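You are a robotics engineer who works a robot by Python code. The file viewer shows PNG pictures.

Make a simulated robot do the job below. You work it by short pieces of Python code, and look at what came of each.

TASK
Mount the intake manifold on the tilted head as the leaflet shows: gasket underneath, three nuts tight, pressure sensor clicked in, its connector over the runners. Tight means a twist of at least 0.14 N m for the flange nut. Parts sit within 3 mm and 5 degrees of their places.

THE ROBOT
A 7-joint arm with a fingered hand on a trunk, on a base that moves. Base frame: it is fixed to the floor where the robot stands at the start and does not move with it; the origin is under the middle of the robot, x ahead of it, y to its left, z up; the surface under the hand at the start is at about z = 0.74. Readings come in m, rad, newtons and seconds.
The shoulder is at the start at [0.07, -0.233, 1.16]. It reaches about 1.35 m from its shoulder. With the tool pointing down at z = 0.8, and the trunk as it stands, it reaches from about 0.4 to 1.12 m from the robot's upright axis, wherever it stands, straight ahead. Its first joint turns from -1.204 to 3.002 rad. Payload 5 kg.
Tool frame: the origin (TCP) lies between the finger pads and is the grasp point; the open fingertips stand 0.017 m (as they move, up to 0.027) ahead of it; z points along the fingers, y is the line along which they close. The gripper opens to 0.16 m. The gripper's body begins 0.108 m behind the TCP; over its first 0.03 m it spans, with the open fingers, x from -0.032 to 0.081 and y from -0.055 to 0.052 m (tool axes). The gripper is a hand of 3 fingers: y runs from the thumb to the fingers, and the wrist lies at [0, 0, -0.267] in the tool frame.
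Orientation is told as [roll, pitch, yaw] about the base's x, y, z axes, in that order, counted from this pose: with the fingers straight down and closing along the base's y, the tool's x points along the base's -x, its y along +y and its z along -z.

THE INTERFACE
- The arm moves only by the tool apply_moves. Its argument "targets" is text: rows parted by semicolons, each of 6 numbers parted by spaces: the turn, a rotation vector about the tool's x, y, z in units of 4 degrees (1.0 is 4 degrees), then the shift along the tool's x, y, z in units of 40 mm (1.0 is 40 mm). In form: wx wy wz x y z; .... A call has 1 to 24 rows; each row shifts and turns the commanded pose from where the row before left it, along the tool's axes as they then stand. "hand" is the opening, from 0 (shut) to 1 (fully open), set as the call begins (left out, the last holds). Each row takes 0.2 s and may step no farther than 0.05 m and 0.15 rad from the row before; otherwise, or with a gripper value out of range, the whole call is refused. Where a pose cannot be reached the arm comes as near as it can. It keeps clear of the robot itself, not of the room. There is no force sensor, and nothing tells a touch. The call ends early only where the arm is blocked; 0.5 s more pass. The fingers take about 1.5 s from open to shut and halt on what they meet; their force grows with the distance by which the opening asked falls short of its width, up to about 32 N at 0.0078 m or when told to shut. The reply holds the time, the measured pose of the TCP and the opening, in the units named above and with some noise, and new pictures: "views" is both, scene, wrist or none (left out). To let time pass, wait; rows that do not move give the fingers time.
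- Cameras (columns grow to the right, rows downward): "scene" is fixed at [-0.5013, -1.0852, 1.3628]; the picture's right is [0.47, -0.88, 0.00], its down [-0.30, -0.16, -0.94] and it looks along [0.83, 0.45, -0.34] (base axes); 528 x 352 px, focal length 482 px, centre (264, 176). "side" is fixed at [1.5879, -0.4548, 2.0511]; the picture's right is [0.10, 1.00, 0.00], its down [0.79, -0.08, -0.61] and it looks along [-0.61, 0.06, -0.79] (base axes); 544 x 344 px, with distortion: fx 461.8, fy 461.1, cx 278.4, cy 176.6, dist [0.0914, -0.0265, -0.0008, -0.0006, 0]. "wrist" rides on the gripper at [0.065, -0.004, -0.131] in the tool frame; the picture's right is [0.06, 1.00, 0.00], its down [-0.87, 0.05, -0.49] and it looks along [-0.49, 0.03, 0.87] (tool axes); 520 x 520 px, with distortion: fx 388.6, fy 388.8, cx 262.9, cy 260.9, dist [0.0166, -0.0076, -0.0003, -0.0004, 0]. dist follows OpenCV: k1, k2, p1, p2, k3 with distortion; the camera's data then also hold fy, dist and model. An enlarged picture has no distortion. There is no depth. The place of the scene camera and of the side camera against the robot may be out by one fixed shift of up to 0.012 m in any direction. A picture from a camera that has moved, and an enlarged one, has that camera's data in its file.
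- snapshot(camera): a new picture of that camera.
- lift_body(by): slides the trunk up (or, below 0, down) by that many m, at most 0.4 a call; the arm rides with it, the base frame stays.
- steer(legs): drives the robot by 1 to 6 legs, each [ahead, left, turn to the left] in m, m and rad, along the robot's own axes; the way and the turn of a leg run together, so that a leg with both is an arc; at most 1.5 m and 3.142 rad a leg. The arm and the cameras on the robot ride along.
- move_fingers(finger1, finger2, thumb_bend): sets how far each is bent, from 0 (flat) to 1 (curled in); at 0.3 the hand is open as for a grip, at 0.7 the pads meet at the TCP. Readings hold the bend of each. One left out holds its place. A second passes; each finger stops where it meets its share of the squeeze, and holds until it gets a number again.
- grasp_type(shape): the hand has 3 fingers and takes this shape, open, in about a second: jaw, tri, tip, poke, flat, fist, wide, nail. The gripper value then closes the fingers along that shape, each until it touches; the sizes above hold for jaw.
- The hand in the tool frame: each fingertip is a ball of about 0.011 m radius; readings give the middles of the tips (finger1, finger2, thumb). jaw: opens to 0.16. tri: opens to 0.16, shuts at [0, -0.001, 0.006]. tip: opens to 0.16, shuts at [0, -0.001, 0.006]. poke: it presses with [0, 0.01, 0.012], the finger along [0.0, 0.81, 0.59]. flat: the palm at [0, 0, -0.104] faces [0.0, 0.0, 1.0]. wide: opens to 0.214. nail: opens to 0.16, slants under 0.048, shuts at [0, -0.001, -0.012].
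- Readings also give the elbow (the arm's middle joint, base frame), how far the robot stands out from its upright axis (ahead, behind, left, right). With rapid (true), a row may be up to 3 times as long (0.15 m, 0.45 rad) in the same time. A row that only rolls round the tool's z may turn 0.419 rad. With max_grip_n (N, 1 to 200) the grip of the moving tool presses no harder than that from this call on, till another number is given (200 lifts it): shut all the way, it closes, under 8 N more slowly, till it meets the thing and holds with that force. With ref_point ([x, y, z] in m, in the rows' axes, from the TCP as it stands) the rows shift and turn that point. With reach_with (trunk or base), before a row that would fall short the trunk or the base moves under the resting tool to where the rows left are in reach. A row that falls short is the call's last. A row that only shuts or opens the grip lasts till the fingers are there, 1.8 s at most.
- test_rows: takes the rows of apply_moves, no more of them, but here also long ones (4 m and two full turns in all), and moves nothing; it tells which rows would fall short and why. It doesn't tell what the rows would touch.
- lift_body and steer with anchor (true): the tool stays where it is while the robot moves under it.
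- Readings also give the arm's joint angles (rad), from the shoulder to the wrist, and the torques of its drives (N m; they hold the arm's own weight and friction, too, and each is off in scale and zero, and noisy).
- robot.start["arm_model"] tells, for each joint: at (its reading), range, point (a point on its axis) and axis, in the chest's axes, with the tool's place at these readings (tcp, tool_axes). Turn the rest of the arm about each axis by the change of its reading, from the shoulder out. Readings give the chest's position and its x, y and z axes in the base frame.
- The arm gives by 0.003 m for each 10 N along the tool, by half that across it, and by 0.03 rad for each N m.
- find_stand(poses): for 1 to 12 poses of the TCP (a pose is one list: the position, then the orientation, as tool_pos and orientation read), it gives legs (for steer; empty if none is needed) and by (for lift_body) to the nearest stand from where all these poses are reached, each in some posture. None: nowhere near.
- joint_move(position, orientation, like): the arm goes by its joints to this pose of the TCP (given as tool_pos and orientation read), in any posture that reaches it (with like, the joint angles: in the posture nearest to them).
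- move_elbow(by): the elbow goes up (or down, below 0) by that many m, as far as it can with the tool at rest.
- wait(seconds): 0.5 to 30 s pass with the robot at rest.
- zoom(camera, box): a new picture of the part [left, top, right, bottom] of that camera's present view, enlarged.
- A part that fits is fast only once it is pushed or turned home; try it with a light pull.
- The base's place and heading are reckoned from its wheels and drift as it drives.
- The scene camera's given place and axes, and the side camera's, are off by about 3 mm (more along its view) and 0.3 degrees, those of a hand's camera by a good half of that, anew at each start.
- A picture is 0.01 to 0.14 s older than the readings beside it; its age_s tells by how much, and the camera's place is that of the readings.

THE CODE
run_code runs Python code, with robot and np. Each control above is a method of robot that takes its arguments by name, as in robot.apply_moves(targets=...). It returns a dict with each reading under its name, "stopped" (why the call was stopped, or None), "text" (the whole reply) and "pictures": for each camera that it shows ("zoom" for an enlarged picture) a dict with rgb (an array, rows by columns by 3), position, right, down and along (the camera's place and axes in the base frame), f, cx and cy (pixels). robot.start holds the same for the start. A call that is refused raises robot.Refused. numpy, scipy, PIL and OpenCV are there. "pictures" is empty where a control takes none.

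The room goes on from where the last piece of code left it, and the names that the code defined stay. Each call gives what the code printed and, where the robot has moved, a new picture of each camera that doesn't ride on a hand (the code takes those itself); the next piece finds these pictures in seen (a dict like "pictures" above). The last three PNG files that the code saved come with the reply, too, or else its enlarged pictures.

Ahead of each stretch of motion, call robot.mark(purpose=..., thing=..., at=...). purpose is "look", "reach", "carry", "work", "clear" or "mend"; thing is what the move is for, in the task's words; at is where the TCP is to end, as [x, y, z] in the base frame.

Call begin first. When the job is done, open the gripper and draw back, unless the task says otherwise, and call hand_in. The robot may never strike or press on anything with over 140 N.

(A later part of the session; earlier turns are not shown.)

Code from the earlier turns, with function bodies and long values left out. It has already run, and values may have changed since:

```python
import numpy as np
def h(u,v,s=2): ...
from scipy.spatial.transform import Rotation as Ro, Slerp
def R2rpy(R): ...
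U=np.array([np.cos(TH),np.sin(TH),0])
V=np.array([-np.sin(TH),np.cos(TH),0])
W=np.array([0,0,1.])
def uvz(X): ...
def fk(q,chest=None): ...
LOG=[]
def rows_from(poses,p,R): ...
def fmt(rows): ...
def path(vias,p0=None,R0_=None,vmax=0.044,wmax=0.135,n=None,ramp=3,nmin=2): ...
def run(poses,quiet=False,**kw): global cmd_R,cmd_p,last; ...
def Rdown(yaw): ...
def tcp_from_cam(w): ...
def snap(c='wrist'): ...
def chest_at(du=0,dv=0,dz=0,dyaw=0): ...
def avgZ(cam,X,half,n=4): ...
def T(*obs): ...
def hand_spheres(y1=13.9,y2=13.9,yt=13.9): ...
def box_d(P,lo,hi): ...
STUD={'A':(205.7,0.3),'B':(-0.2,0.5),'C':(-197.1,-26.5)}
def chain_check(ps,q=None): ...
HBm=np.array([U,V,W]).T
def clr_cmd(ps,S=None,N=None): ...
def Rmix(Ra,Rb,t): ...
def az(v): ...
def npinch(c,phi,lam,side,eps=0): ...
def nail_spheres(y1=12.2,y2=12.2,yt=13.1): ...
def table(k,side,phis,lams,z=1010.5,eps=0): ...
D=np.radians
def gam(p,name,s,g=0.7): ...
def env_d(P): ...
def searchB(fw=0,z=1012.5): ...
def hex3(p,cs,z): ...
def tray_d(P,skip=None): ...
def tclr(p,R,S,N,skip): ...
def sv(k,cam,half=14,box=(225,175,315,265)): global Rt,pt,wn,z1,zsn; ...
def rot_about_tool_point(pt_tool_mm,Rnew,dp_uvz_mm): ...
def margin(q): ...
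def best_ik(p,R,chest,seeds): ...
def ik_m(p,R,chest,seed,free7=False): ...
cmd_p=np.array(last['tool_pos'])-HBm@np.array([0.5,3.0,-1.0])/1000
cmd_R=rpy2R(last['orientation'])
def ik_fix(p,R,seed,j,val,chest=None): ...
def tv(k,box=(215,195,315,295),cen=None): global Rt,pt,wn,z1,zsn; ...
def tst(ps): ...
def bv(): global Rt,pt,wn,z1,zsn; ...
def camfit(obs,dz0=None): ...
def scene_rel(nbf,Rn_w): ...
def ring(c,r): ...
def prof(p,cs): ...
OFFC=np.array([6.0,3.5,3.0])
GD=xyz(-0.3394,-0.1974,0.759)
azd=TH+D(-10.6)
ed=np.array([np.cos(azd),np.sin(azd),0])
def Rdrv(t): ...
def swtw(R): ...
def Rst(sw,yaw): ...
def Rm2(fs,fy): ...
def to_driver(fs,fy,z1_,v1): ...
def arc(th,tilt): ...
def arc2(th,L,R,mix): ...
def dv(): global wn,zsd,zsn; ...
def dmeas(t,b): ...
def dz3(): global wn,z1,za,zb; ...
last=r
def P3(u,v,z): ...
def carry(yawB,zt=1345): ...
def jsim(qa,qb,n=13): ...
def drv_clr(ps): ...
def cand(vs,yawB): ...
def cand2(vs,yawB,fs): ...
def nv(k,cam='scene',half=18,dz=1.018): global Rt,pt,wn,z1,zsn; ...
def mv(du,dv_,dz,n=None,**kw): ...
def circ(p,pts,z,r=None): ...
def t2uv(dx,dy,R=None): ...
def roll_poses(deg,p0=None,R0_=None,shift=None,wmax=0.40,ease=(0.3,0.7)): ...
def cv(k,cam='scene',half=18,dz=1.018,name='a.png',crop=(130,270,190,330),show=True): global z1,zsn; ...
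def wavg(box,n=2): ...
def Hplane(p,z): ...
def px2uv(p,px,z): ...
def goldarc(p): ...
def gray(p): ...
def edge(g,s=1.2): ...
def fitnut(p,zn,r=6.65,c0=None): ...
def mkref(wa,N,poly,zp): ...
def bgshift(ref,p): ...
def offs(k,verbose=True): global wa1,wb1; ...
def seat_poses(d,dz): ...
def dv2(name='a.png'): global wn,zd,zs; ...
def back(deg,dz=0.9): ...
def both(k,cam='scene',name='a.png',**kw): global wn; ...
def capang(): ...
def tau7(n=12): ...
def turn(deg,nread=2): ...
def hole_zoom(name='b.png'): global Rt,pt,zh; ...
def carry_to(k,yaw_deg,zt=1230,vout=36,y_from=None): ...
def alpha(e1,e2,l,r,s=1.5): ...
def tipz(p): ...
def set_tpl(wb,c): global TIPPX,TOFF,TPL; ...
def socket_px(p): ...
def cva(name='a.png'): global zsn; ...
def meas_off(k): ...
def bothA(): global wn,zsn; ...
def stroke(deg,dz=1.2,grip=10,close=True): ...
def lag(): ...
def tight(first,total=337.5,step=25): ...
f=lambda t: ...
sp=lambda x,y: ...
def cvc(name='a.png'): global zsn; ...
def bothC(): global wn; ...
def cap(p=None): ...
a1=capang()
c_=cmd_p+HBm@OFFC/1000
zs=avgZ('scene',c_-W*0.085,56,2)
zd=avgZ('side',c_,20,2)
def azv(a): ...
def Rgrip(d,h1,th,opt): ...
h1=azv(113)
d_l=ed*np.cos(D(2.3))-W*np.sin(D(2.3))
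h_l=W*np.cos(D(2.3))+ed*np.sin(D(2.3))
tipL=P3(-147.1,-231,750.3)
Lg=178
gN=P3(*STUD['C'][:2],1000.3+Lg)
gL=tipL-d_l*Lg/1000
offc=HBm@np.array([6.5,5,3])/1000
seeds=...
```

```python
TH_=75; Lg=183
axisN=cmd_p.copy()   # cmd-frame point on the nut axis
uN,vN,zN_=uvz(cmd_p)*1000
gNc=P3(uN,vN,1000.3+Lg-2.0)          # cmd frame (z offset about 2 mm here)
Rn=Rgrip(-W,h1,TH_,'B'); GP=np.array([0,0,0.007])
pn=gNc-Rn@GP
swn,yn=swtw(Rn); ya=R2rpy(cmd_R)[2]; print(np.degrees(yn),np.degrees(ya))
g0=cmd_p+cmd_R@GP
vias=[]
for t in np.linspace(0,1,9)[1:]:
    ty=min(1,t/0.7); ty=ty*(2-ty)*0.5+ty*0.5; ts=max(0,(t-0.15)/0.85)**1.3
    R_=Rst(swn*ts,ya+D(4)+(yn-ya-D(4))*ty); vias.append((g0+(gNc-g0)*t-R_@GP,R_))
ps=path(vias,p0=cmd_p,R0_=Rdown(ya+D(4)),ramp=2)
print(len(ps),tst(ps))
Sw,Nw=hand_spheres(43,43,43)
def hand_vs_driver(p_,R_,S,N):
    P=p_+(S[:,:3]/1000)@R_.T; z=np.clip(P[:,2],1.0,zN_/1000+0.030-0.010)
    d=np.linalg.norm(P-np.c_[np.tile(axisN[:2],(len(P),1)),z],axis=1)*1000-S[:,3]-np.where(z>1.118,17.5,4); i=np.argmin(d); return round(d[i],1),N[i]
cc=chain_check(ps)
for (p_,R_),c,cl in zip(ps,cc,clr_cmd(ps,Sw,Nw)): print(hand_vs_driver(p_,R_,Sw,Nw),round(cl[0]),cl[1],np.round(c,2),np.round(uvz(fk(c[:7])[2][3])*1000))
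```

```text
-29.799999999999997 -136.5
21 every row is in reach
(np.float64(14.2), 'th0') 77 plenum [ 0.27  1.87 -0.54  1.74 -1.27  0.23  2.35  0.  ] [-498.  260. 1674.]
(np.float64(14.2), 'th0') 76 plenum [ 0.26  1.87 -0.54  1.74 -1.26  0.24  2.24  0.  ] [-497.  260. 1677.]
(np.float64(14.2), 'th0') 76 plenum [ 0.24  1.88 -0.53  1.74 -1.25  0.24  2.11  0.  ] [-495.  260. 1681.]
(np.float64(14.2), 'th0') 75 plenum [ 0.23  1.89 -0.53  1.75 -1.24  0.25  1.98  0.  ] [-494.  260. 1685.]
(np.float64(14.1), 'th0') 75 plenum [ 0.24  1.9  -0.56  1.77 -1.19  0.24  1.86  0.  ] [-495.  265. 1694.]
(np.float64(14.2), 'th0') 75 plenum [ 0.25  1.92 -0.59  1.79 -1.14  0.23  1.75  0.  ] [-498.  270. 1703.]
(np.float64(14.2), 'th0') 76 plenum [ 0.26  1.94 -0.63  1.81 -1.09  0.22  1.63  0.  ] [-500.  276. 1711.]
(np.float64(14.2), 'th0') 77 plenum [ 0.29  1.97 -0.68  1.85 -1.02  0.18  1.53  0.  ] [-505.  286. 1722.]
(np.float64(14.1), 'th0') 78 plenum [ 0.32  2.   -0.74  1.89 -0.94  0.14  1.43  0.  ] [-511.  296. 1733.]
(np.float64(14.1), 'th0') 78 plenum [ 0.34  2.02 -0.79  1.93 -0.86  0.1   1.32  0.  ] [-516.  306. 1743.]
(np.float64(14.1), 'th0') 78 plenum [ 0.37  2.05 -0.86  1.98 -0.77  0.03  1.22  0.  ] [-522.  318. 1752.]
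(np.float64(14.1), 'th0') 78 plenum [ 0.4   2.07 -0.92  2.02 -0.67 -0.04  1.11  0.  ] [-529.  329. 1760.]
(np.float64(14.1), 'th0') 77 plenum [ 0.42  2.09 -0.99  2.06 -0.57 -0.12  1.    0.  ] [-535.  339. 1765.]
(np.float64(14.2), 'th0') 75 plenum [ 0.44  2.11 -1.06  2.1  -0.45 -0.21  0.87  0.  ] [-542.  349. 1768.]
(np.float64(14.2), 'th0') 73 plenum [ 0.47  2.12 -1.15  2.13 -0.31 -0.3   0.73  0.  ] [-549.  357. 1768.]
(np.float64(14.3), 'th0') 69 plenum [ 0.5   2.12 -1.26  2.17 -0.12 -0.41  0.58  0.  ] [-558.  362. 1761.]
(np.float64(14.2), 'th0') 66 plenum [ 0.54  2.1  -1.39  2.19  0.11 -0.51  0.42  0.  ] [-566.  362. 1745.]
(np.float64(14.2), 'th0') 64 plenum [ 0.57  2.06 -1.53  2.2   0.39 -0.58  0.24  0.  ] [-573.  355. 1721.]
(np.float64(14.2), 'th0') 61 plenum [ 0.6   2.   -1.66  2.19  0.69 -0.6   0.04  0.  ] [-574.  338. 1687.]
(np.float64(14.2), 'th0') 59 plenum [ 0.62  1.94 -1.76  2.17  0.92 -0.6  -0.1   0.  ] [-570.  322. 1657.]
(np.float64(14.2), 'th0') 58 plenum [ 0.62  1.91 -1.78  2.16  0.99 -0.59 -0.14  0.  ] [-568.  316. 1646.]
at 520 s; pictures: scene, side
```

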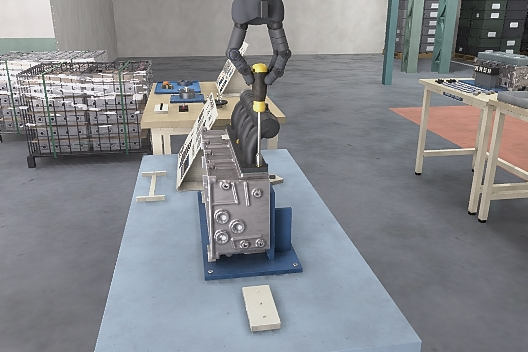

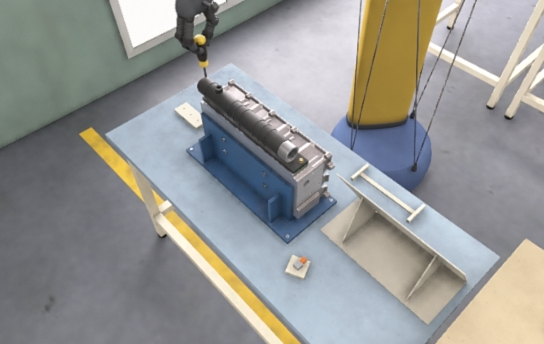

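```python
ps_swing=ps
Rl=Rgrip(d_l,h_l,TH_,'B'); gL=tipL-d_l*Lg/1000; gLc=gL-HBm@np.array([7.5,3.5,1.5])/1000
def lay_path(g0,R0_,GP,hover=0.035):
    u0,v0,z0=uvz(g0)*1000; u1,v1,z1_=uvz(gLc)*1000
    G=[((u0,v0,z0+12),0),((u0-6,v0,z0+26),0),((u0-55,v0-8,z0+32),0.03),((u0-115,v0-55,z0+5),0.2),((u1-25,v0-130,1090),0.52),((u1-12,v1,950),0.85),((u1-2,v1,z1_+85),1.0),((u1,v1,z1_+hover*1000),1.0)]
    return [(P3(*g)-Rmix(R0_,Rl,f)@GP,Rmix(R0_,Rl,f)) for g,f in G]
vias=lay_path(gNc,Rn,GP)
pl=path(vias,p0=pn,R0_=Rn,ramp=2); print(len(pl))
dT=Rn.T@(-W)   # driver axis in tool
def drv_pts(p_,R_,GP=GP): 
    s=np.linspace(-45,Lg,20); return np.array([uvz(p_+R_@(GP+dT*x/1000))*1000+OFFC for x in s]),np.where(s<65,17,np.where(s<Lg-22,4,7.5))
def drv_c(p_,R_):
    P,rr=drv_pts(p_,R_); e=env_d(P); e['guss']=box_d(P,(-240,-135,740),(240,-47,865)); e['table']=P[:,2]-743.3
    k=min(e,key=lambda k:(e[k]-rr).min()); return k,round((e[k]-rr).min())
cc2=chain_check(pl,cc[-1][:7])
for (p_,R_),c,cl in zip(pl,cc2,clr_cmd(pl,*hand_spheres(27,27,27))): print(np.round(uvz(p_)*1000),drv_c(p_,R_),round(cl[0]),np.round(c,2))
print(robot.test_rows(targets=fmt(rows_from(ps_swing[2::3]+pl[1::2][:15]+[pl[-1],(pl[-1][0]-W*0.035,Rl)],cmd_p,cmd_R)))['text'])
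```

```text
23
[-206.  -25. 1198.] ('flange', 10) 69 [ 0.62  1.94 -1.76  2.17  0.96 -0.59 -0.13  0.  ]
[-235.  -28. 1214.] ('flange', 28) 87 [ 0.61  2.   -1.76  2.18  0.92 -0.57 -0.04  0.  ]
[-271.  -37. 1215.] ('flange', 47) 102 [ 0.6   2.04 -1.76  2.15  0.86 -0.56  0.1   0.  ]
[-293.  -51. 1209.] ('pad', 51) 109 [ 0.6   2.07 -1.72  2.13  0.73 -0.6   0.29  0.  ]
[-310.  -68. 1198.] ('pad', 49) 113 [ 0.6   2.08 -1.67  2.11  0.58 -0.62  0.5   0.  ]
[-321.  -83. 1188.] ('pad', 45) 115 [ 0.61  2.08 -1.62  2.08  0.41 -0.64  0.7   0.  ]
[-331.  -97. 1175.] ('pad', 38) 118 [ 0.62  2.07 -1.56  2.04  0.23 -0.63  0.9   0.  ]
[-341. -111. 1161.] ('pad', 32) 123 [ 0.63  2.05 -1.52  2.    0.06 -0.6   1.09  0.  ]
[-348. -125. 1146.] ('pad', 28) 128 [ 0.65  2.03 -1.48  1.95 -0.09 -0.56  1.26  0.  ]
[-354. -138. 1128.] ('pad', 28) 133 [ 0.66  2.   -1.44  1.89 -0.23 -0.5   1.41  0.  ]
[-358. -149. 1110.] ('pad', 35) 130 [ 0.68  1.96 -1.41  1.83 -0.34 -0.44  1.54  0.  ]
[-359. -159. 1092.] ('pad', 46) 119 [ 0.69  1.92 -1.39  1.76 -0.45 -0.37  1.66  0.  ]
[-358. -168. 1073.] ('plate', 56) 111 [ 0.71  1.87 -1.37  1.69 -0.53 -0.29  1.76  0.  ]
[-357. -177. 1054.] ('plate', 65) 105 [ 0.72  1.83 -1.35  1.61 -0.61 -0.21  1.85  0.  ]
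[-355. -185. 1033.] ('plate', 77) 102 [ 0.73  1.78 -1.34  1.52 -0.67 -0.12  1.92  0.  ]
[-352. -192. 1010.] ('guss', 78) 102 [ 0.74  1.72 -1.34  1.42 -0.72 -0.03  1.99  0.  ]
[-350. -197.  985.] ('guss', 73) 106 [ 0.75  1.67 -1.34  1.32 -0.75  0.06  2.06  0.  ]
[-347. -199.  957.] ('guss', 69) 114 [ 0.74  1.61 -1.35  1.22 -0.78  0.16  2.12  0.  ]
[-344. -200.  923.] ('guss', 68) 126 [ 0.73  1.54 -1.36  1.1  -0.79  0.27  2.18  0.  ]
[-340. -200.  882.] ('guss', 60) 128 [ 0.7   1.46 -1.37  0.96 -0.79  0.39  2.23  0.  ]
[-337. -201.  840.] ('guss', 62) 127 [ 0.68  1.37 -1.38  0.79 -0.79  0.51  2.25  0.  ]
[-336. -201.  809.] ('table', 42) 126 [ 0.66  1.31 -1.39  0.72 -0.76  0.53  2.24  0.  ]
[-336. -201.  798.] ('table', 31) 125 [ 0.66  1.29 -1.4   0.69 -0.76  0.54  2.24  0.  ]
every row is in reach
fingertips at the last pose, as now bent (base frame): [[0.447, -0.8, 0.758], [0.421, -0.814, 0.752], [0.416, -0.772, 0.756]]
at 520 s; pictures: scene, side
```

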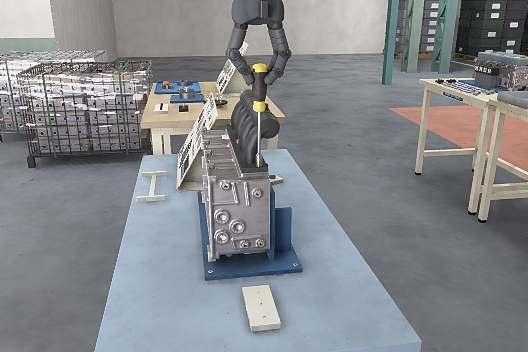

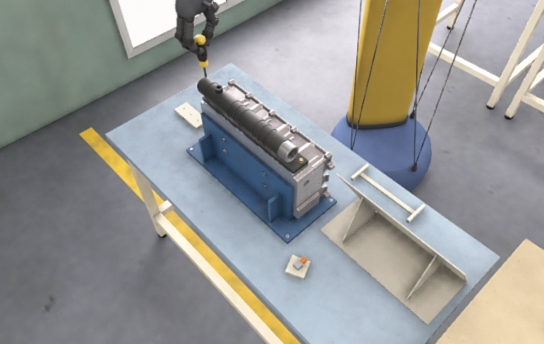

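```python
robot.mark(purpose='reach',thing='nut driver',at=[float(x) for x in pn])
p0_=cmd_p.copy()
run([(p0_,Rdown(ya+D(4)))],quiet=True)
run([(p0_,Rdown(ya+D(4)))]+ps_swing,hand=0.078/0.16)
c_=P3(*STUD['C'][:2],1140)
zs=avgZ('scene',c_,62,2); gam(zs,'a.png',2,0.9)
zd=avgZ('side',c_+W*0.04,26,2); gam(zd,'b.png',2,0.9)
wn=snap('wrist'); gam(wn,'c.png',2,0.8); pt,Rt=tcp_from_cam(wn); pt=np.array(pt)
```

```text
t 527.2 stopped None uvz [-0.2041 -0.0218  1.1796] rpy [ -0.17 -74.89 -29.56] w 0.0773 | err mm [ 2.03  3.46 -3.51] deg [0.02 0.12 0.07]
   q [0.649, 1.908, -1.817, 2.164, 1.007, -0.59, -0.168] elbow [-0.0736, -0.5136, 1.6478] trunk [-0.921, 0.019]
   tips [[0.0151, 0.0489, 0.0065], [-0.0147, 0.0493, 0.0059], [-0.0004, -0.0502, 0.0046]] tau [3.07, 36.78, 10.26, 3.35, 3.57, -0.08, 0.13]
at 527 s; pictures: scene, side, a.png, b.png, c.png
```

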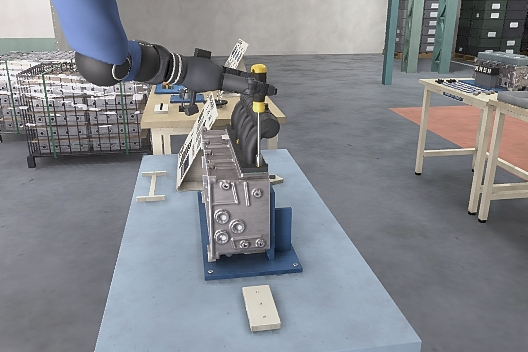

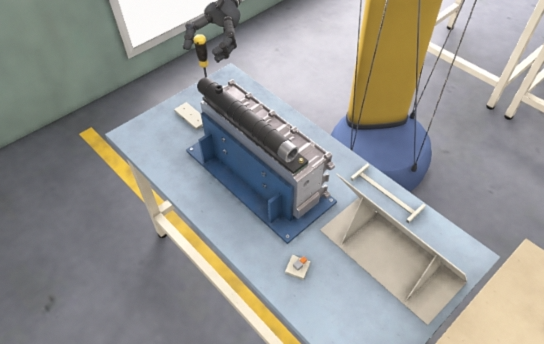

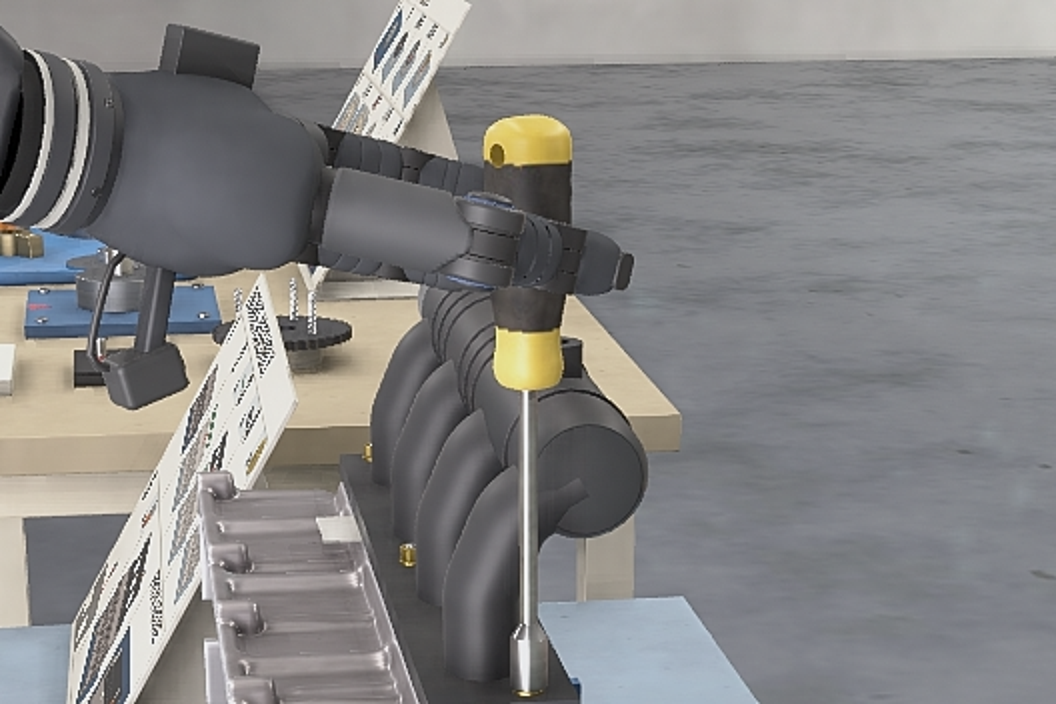

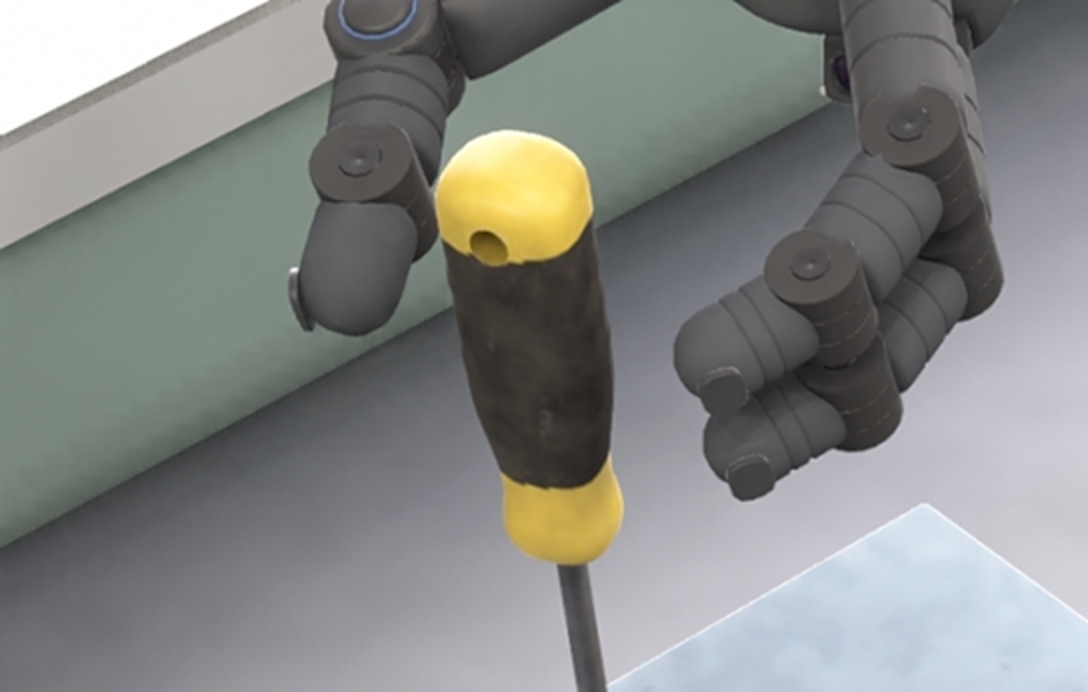

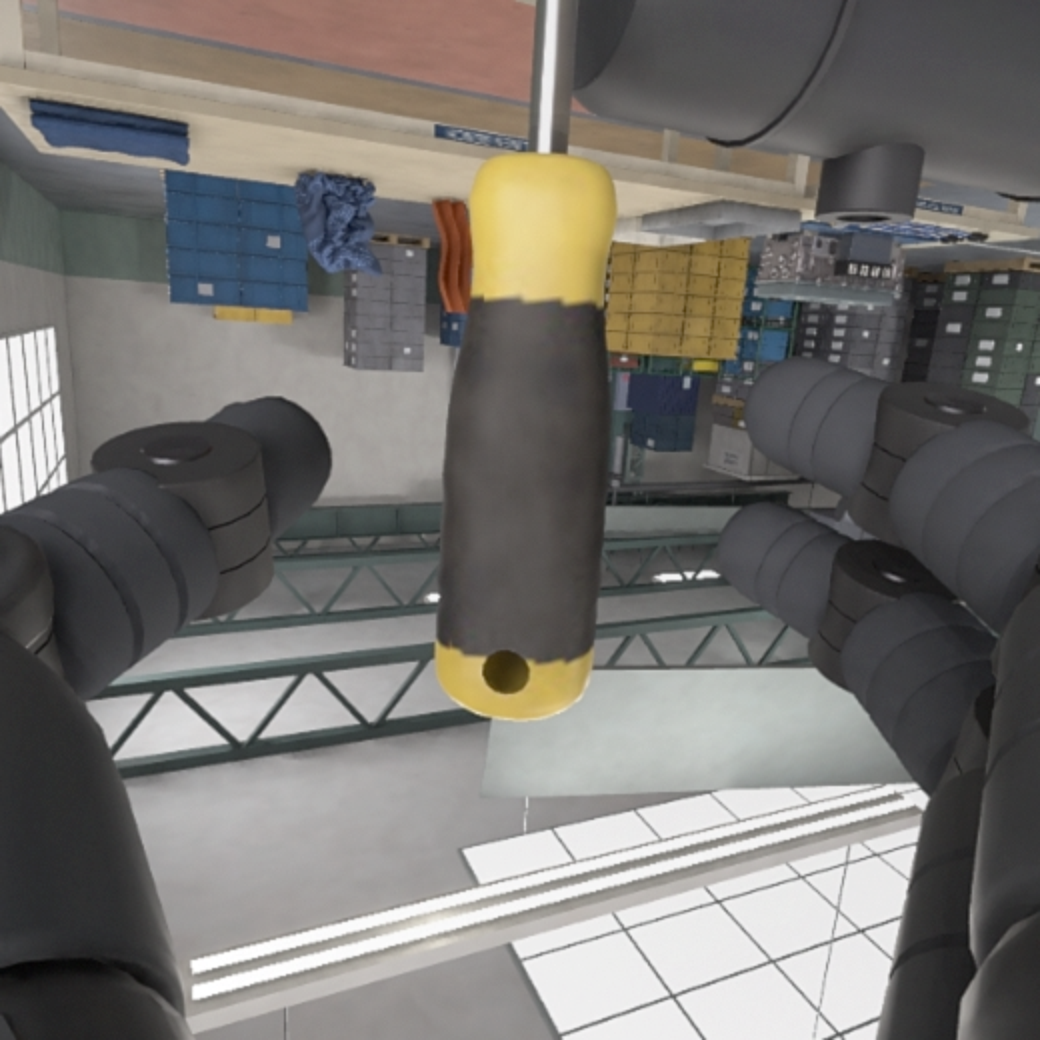

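```python
p1=cmd_p+cmd_R@np.array([0,-0.001,0])
run([(p1,cmd_R),(p1,cmd_R)],hand=0,max_grip_n=14,quiet=True); print(last['width'],last['fingertips'])
robot.mark(purpose='carry',thing='nut driver',at=[float(x) for x in gLc-Rl@GP])
run([(p1+W*0.003,cmd_R),(p1+W*0.010,cmd_R),(p1+W*0.018,cmd_R)])
zs=avgZ('scene',c_,62,2); gam(zs,'a.png',2,0.9)
wn=snap('wrist'); gam(wn,'c.png',1.5,0.8); wn_grip=wn
```

```text
0.0371 [[0.0143, 0.0293, 0.0064], [-0.0141, 0.0299, 0.0062], [0.0001, -0.0303, 0.0055]]
t 529.9 stopped None uvz [-0.2052 -0.024   1.197 ] rpy [ -0.17 -74.89 -29.56] w 0.0282 | err mm [ 1.81  1.7  -4.11] deg [0.02 0.12 0.07]
   q [0.648, 1.944, -1.789, 2.183, 0.967, -0.59, -0.145] elbow [-0.0816, -0.5075, 1.6619] trunk [-0.921, 0.019]
   tips [[0.015, 0.0234, 0.0063], [-0.015, 0.0241, 0.0057], [0.0008, -0.0243, 0.0048]] tau [1.2, 35.49, 11.18, 2.65, 3.79, -0.02, 0.07]
at 530 s; pictures: scene, side, a.png, c.png
```

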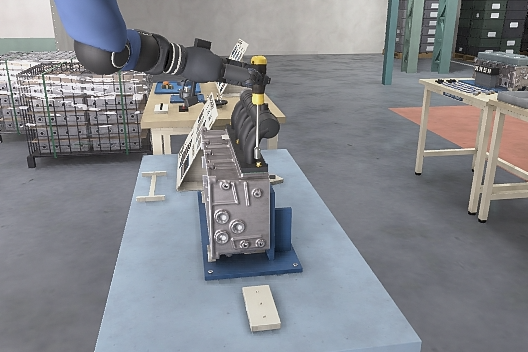

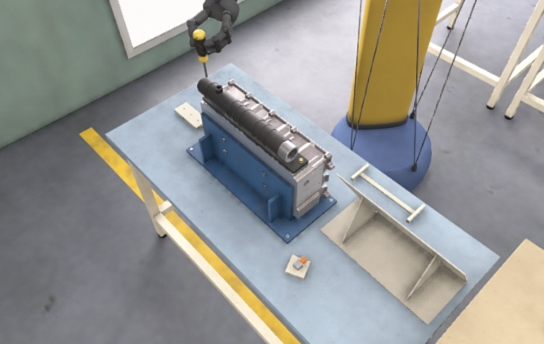

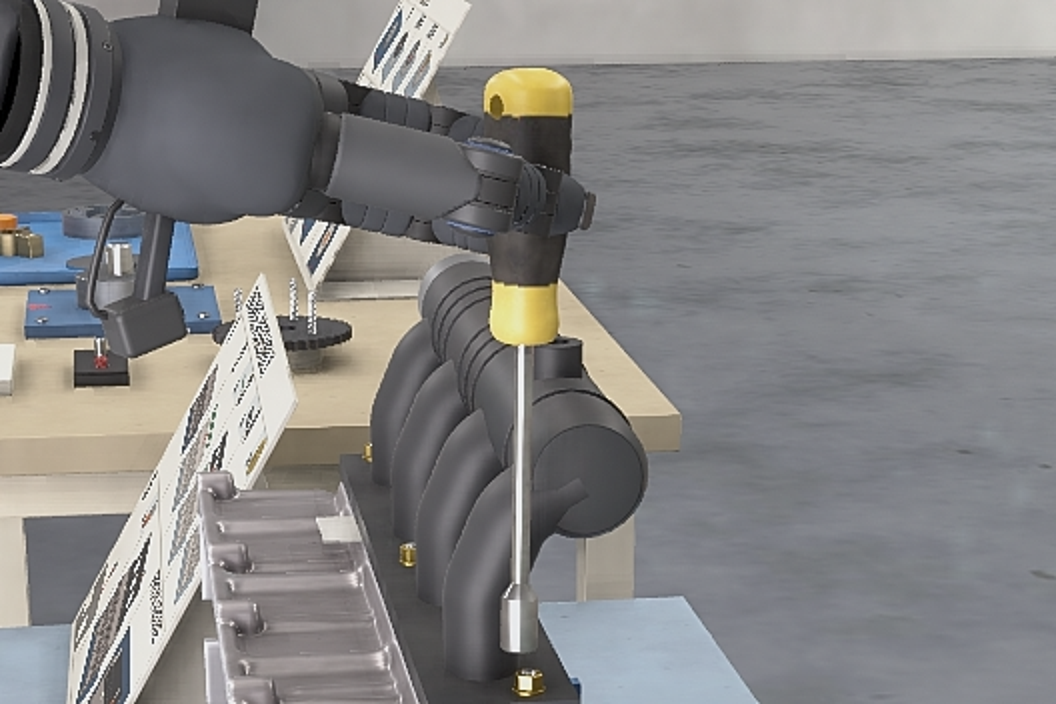

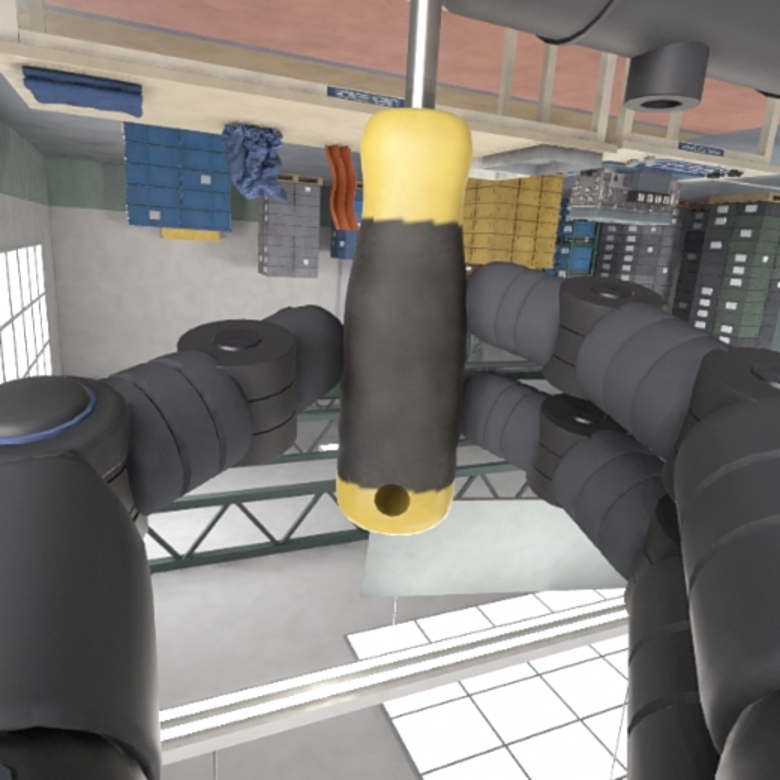

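```python
vias=lay_path(gNc,Rn,GP,hover=0.03)[1:]
pl=path(vias,ramp=2); t=tst(pl); print(len(pl),t,min(drv_c(*x)[1] for x in pl[1:-2])); assert t.startswith('every')
run(pl)
c_=gL+d_l*0.07+W*0.02
zs=avgZ('scene',c_,44,2); gam(zs,'a.png',2.5,0.9)
zd=avgZ('side',c_,36,2); gam(zd,'b.png',2.5,0.9)
wn=snap('wrist'); gam(wn,'c.png',1.5,0.8)
```

```text
22 every row is in reach 28
t 534.8 stopped None uvz [-0.3374 -0.1988  0.7884] rpy [   0.     12.32 -153.27] w 0.028 | err mm [-1.57  1.75 -4.57] deg [-0.17  0.34  0.13]
   q [0.651, 1.304, -1.422, 0.723, -0.719, 0.534, 2.271] elbow [0.1445, -0.506, 1.3879] trunk [-0.921, 0.019]
   tips [[0.015, 0.0234, 0.0063], [-0.015, 0.0241, 0.0057], [-0.0008, -0.0255, 0.0057]] tau [18.89, 44.0, 9.31, -5.75, 0.91, 0.08, 0.15]
at 535 s; pictures: scene, side, a.png, b.png, c.png
```

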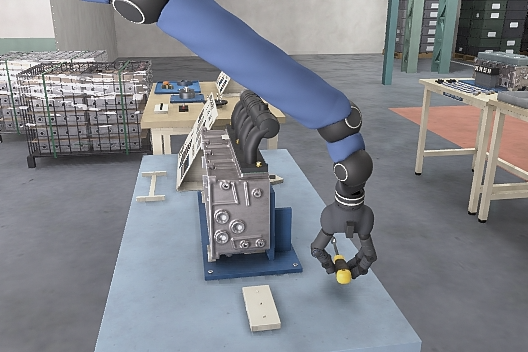

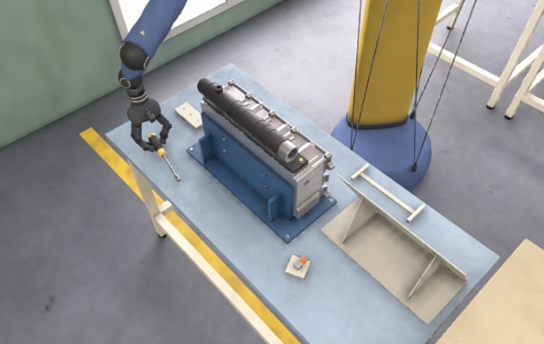

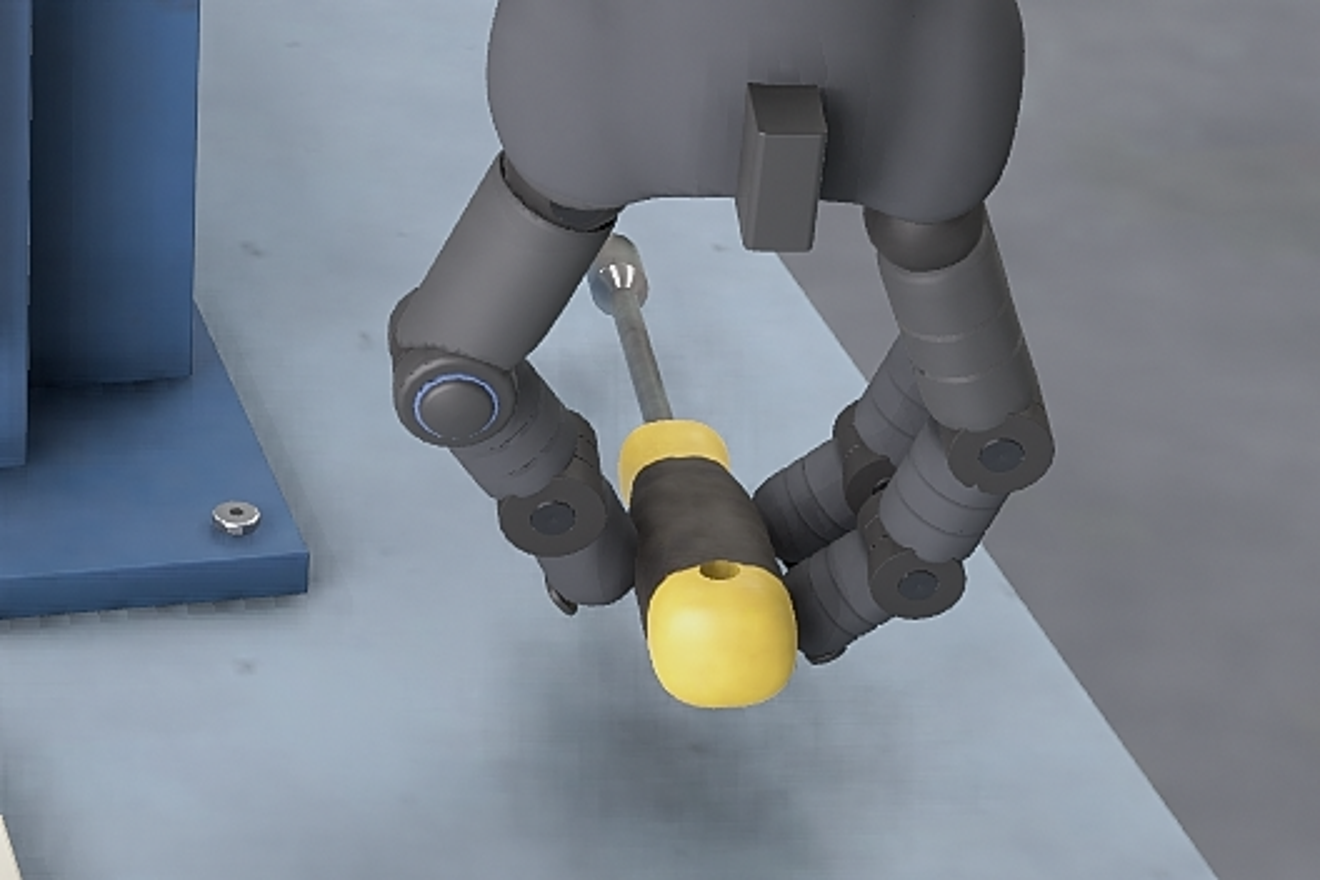

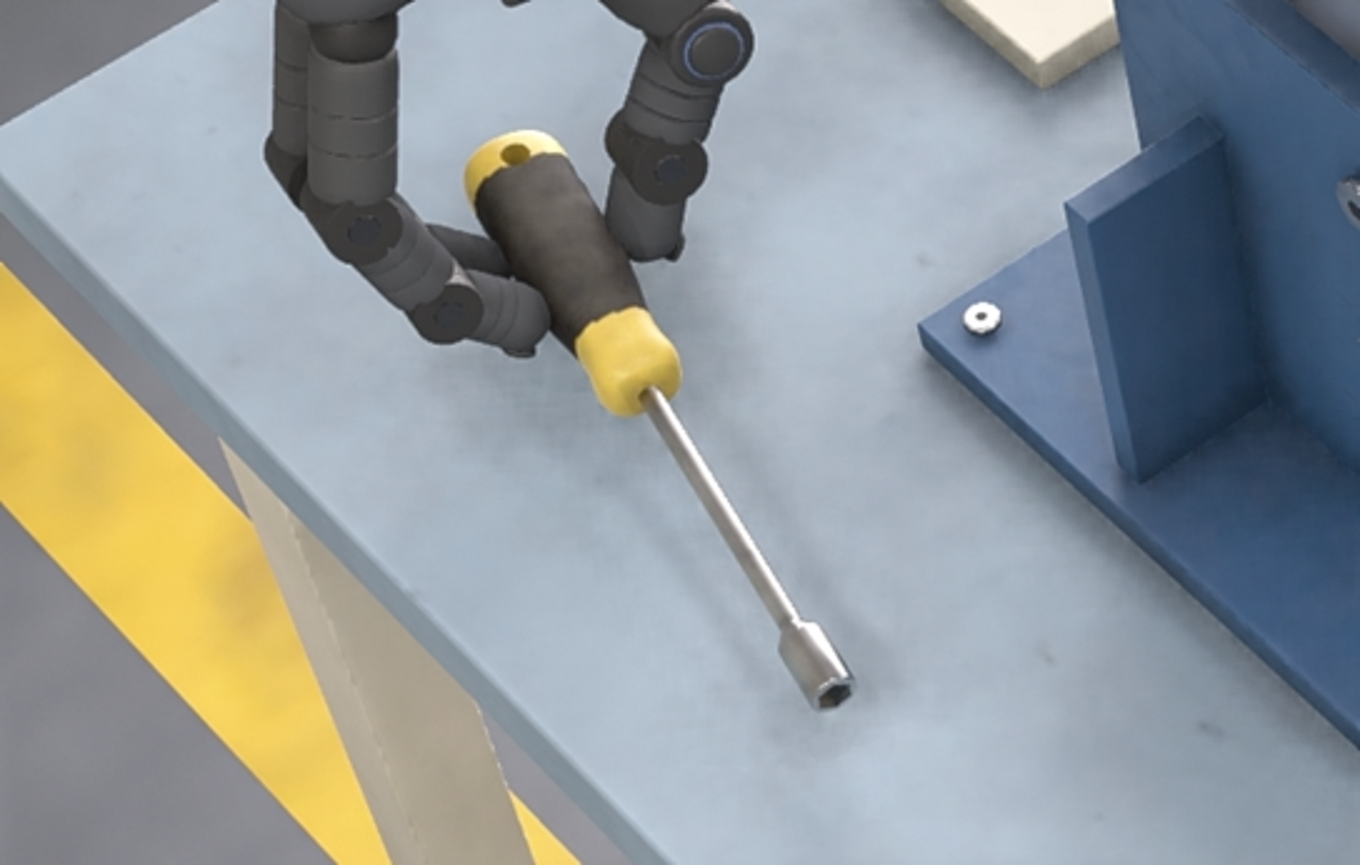

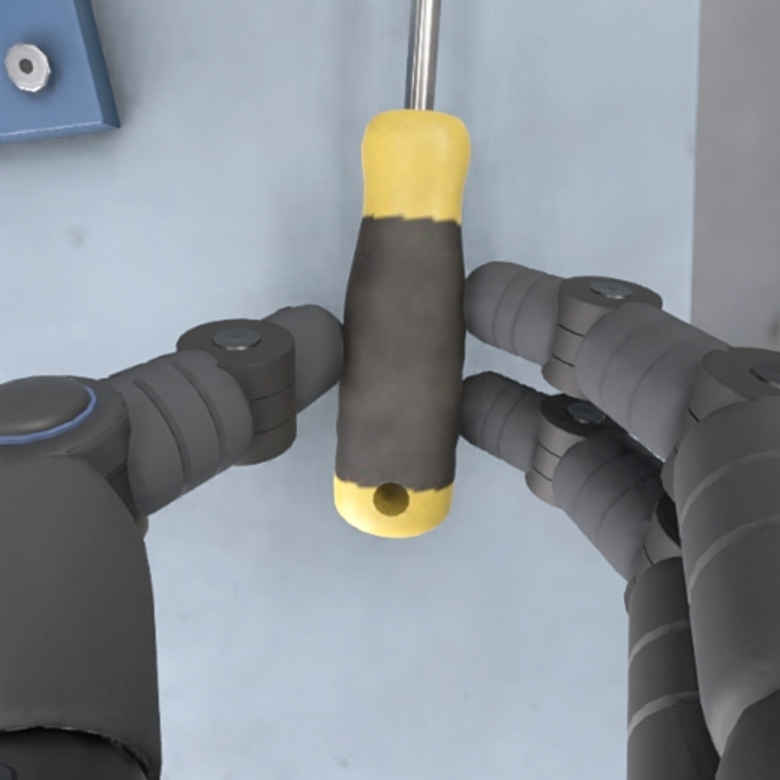

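```python
hole=T((zs,h(720,570,2.5)),(zd,h(515,153,2.5))); sock=T((zs,h(616,266,2.5)),(zd,h(818,667,2.5))); print(hole,sock)
print('orig hole (-358.7,-192,772.5), socket mid',uvz(tipL-d_l*0.010)*1000)
print(uvz(cmd_p)*1000)
```

```text
(array([-361.1, -191.4,  802. ]), [array([1. , 0.1]), array([ 0.6, -0.1])]) (array([-160.1, -228.6,  770.3]), [array([0.4, 0. ]), array([0.2, 0. ])])
orig hole (-358.7,-192,772.5), socket mid [-156.9214 -229.162   750.7013]
[-335.8449 -200.5809  792.9729]
at 535 s; pictures: none, as the robot has not moved
```

```python
Rnew=Ro.from_rotvec(np.cross(ed,W)*D(1.5)).as_matrix()@cmd_R
print((Rnew@dT)[2],(cmd_R@dT)[2])
pe,_=rot_about_tool_point(GP*1000,Rnew,(2.5,-0.5,-25.2))
ps=path([(pe,Rnew)],n=4); print(tst(ps))
run(ps)
robot.mark(purpose='clear',thing='nut driver',at=[float(x) for x in pe+W*0.15])
run([(cmd_p,cmd_R)],hand=0.06/0.16,quiet=True)
zs=avgZ('scene',c_,44,2); gam(zs,'a.png',2,0.9)
zd=avgZ('side',c_,36,2); gam(zd,'b.png',2,0.9)
```

```text
-0.013962180339145062 -0.04013179253255951
every row is in reach
t 536.2 stopped None uvz [-0.3345 -0.1994  0.7645] rpy [   0.4    14.09 -153.32] w 0.028 | err mm [-0.96  1.62 -3.23] deg [-0.39 -0.08 -0.02]
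   q [0.606, 1.26, -1.395, 0.658, -0.672, 0.574, 2.271] elbow [0.149, -0.4957, 1.3633] trunk [-0.921, 0.019]
   tips [[0.015, 0.0234, 0.0063], [-0.015, 0.0241, 0.0057], [-0.0008, -0.0255, 0.0057]] tau [18.59, 46.79, 9.91, -6.15, 1.09, 0.25, 0.17]
at 538 s; pictures: scene, side, a.png, b.png
```

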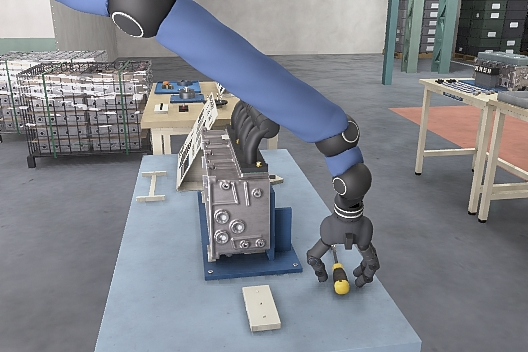

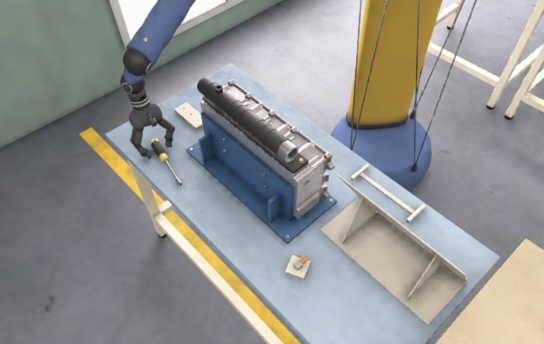

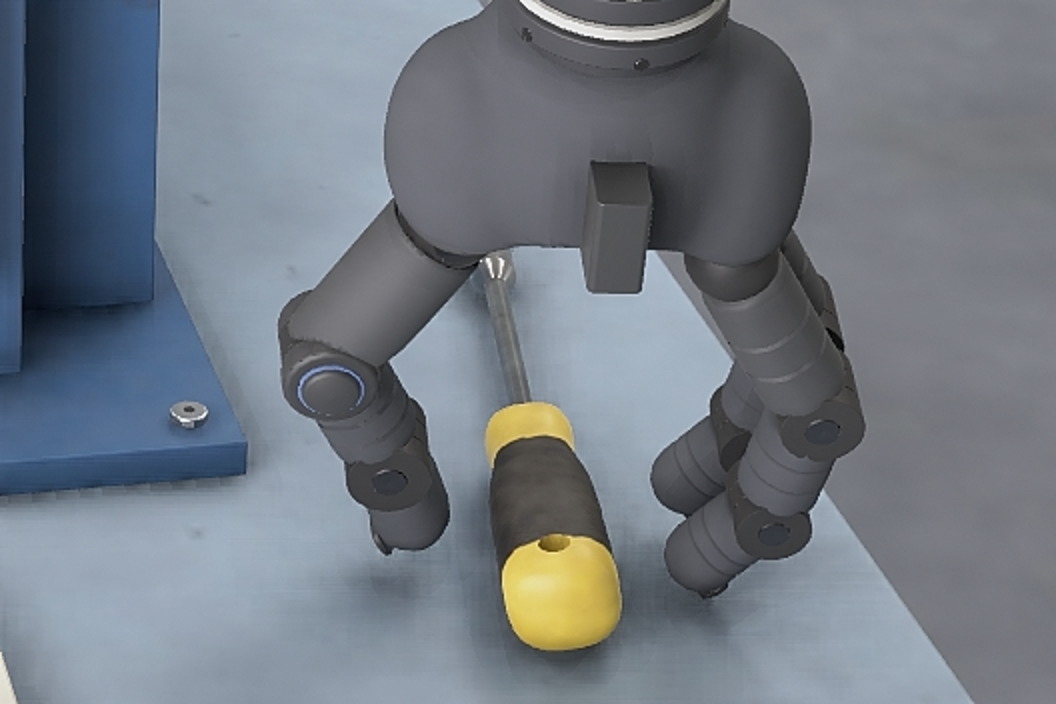

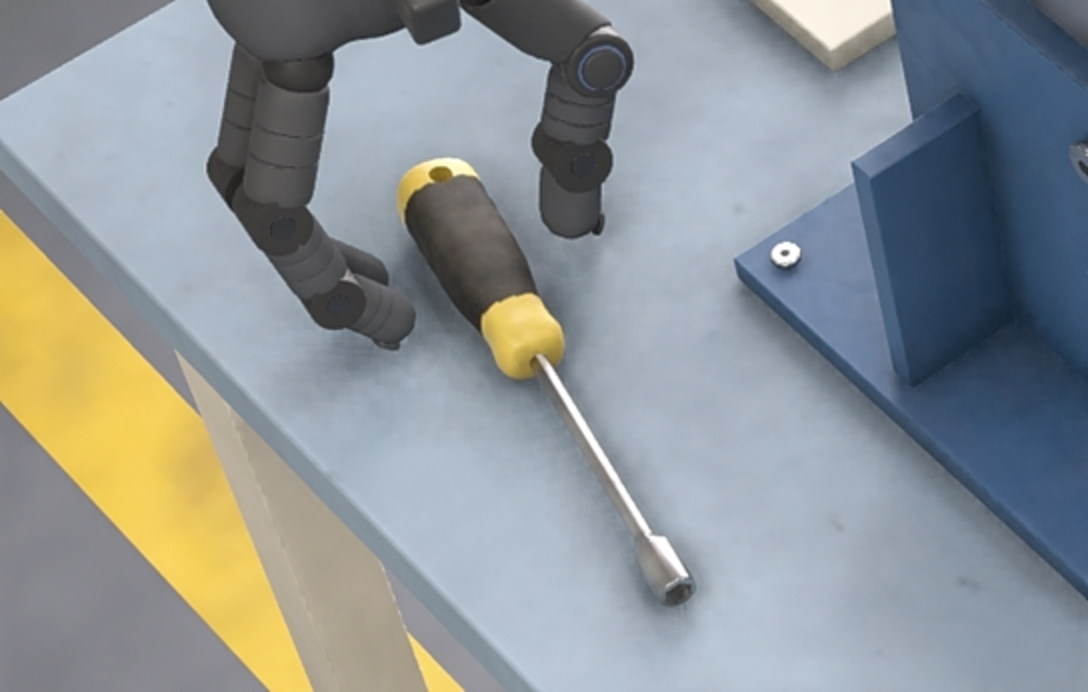

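```python
print(T((zs,h(554,542)),(zd,h(441,174))))
import os
print([f for f in sorted(os.listdir('.')) if not f.endswith('_zoom.png')][:80])
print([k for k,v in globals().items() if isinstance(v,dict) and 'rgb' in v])
zS_d=avgZ('side',P3(358,-154,765),14,4); gam(zS_d,'a.png',2,0.9)
zS_s=avgZ('scene',P3(358,-154,765),12,4); gam(zS_s,'b.png',2,0.9)
zBs=avgZ('scene',P3(-94,-53,1120),14,3); zBd=avgZ('side',P3(-94,-53,1120),14,3)
gam({'rgb':np.concatenate([zBs['rgb'][4:348,89:439],zBd['rgb'][:344,97:447]],1)},'c.png',2,0.7)
```

```text
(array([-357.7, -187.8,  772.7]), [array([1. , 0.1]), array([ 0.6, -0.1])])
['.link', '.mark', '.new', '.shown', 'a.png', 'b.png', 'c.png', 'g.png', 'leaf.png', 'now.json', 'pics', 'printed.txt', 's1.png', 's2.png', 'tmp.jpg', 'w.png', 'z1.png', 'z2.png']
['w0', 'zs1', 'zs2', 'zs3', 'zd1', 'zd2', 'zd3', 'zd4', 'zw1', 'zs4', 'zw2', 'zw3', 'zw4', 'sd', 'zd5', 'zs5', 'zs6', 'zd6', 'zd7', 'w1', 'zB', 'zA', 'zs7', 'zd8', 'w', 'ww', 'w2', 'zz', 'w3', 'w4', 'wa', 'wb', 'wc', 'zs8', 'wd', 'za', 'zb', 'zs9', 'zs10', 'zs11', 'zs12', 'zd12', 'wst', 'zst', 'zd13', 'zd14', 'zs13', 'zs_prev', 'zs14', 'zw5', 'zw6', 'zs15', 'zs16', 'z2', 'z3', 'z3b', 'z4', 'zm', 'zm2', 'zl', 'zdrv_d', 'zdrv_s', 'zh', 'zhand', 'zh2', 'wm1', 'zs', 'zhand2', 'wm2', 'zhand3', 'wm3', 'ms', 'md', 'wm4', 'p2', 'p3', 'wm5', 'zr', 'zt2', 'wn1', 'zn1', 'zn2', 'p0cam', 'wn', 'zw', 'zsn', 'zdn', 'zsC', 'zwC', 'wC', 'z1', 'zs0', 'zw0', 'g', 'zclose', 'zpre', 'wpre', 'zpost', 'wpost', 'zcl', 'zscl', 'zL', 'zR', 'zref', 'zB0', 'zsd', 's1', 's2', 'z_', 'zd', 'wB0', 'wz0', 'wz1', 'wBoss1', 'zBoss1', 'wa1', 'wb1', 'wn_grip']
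at 538 s; pictures: a.png, b.png, c.png
```

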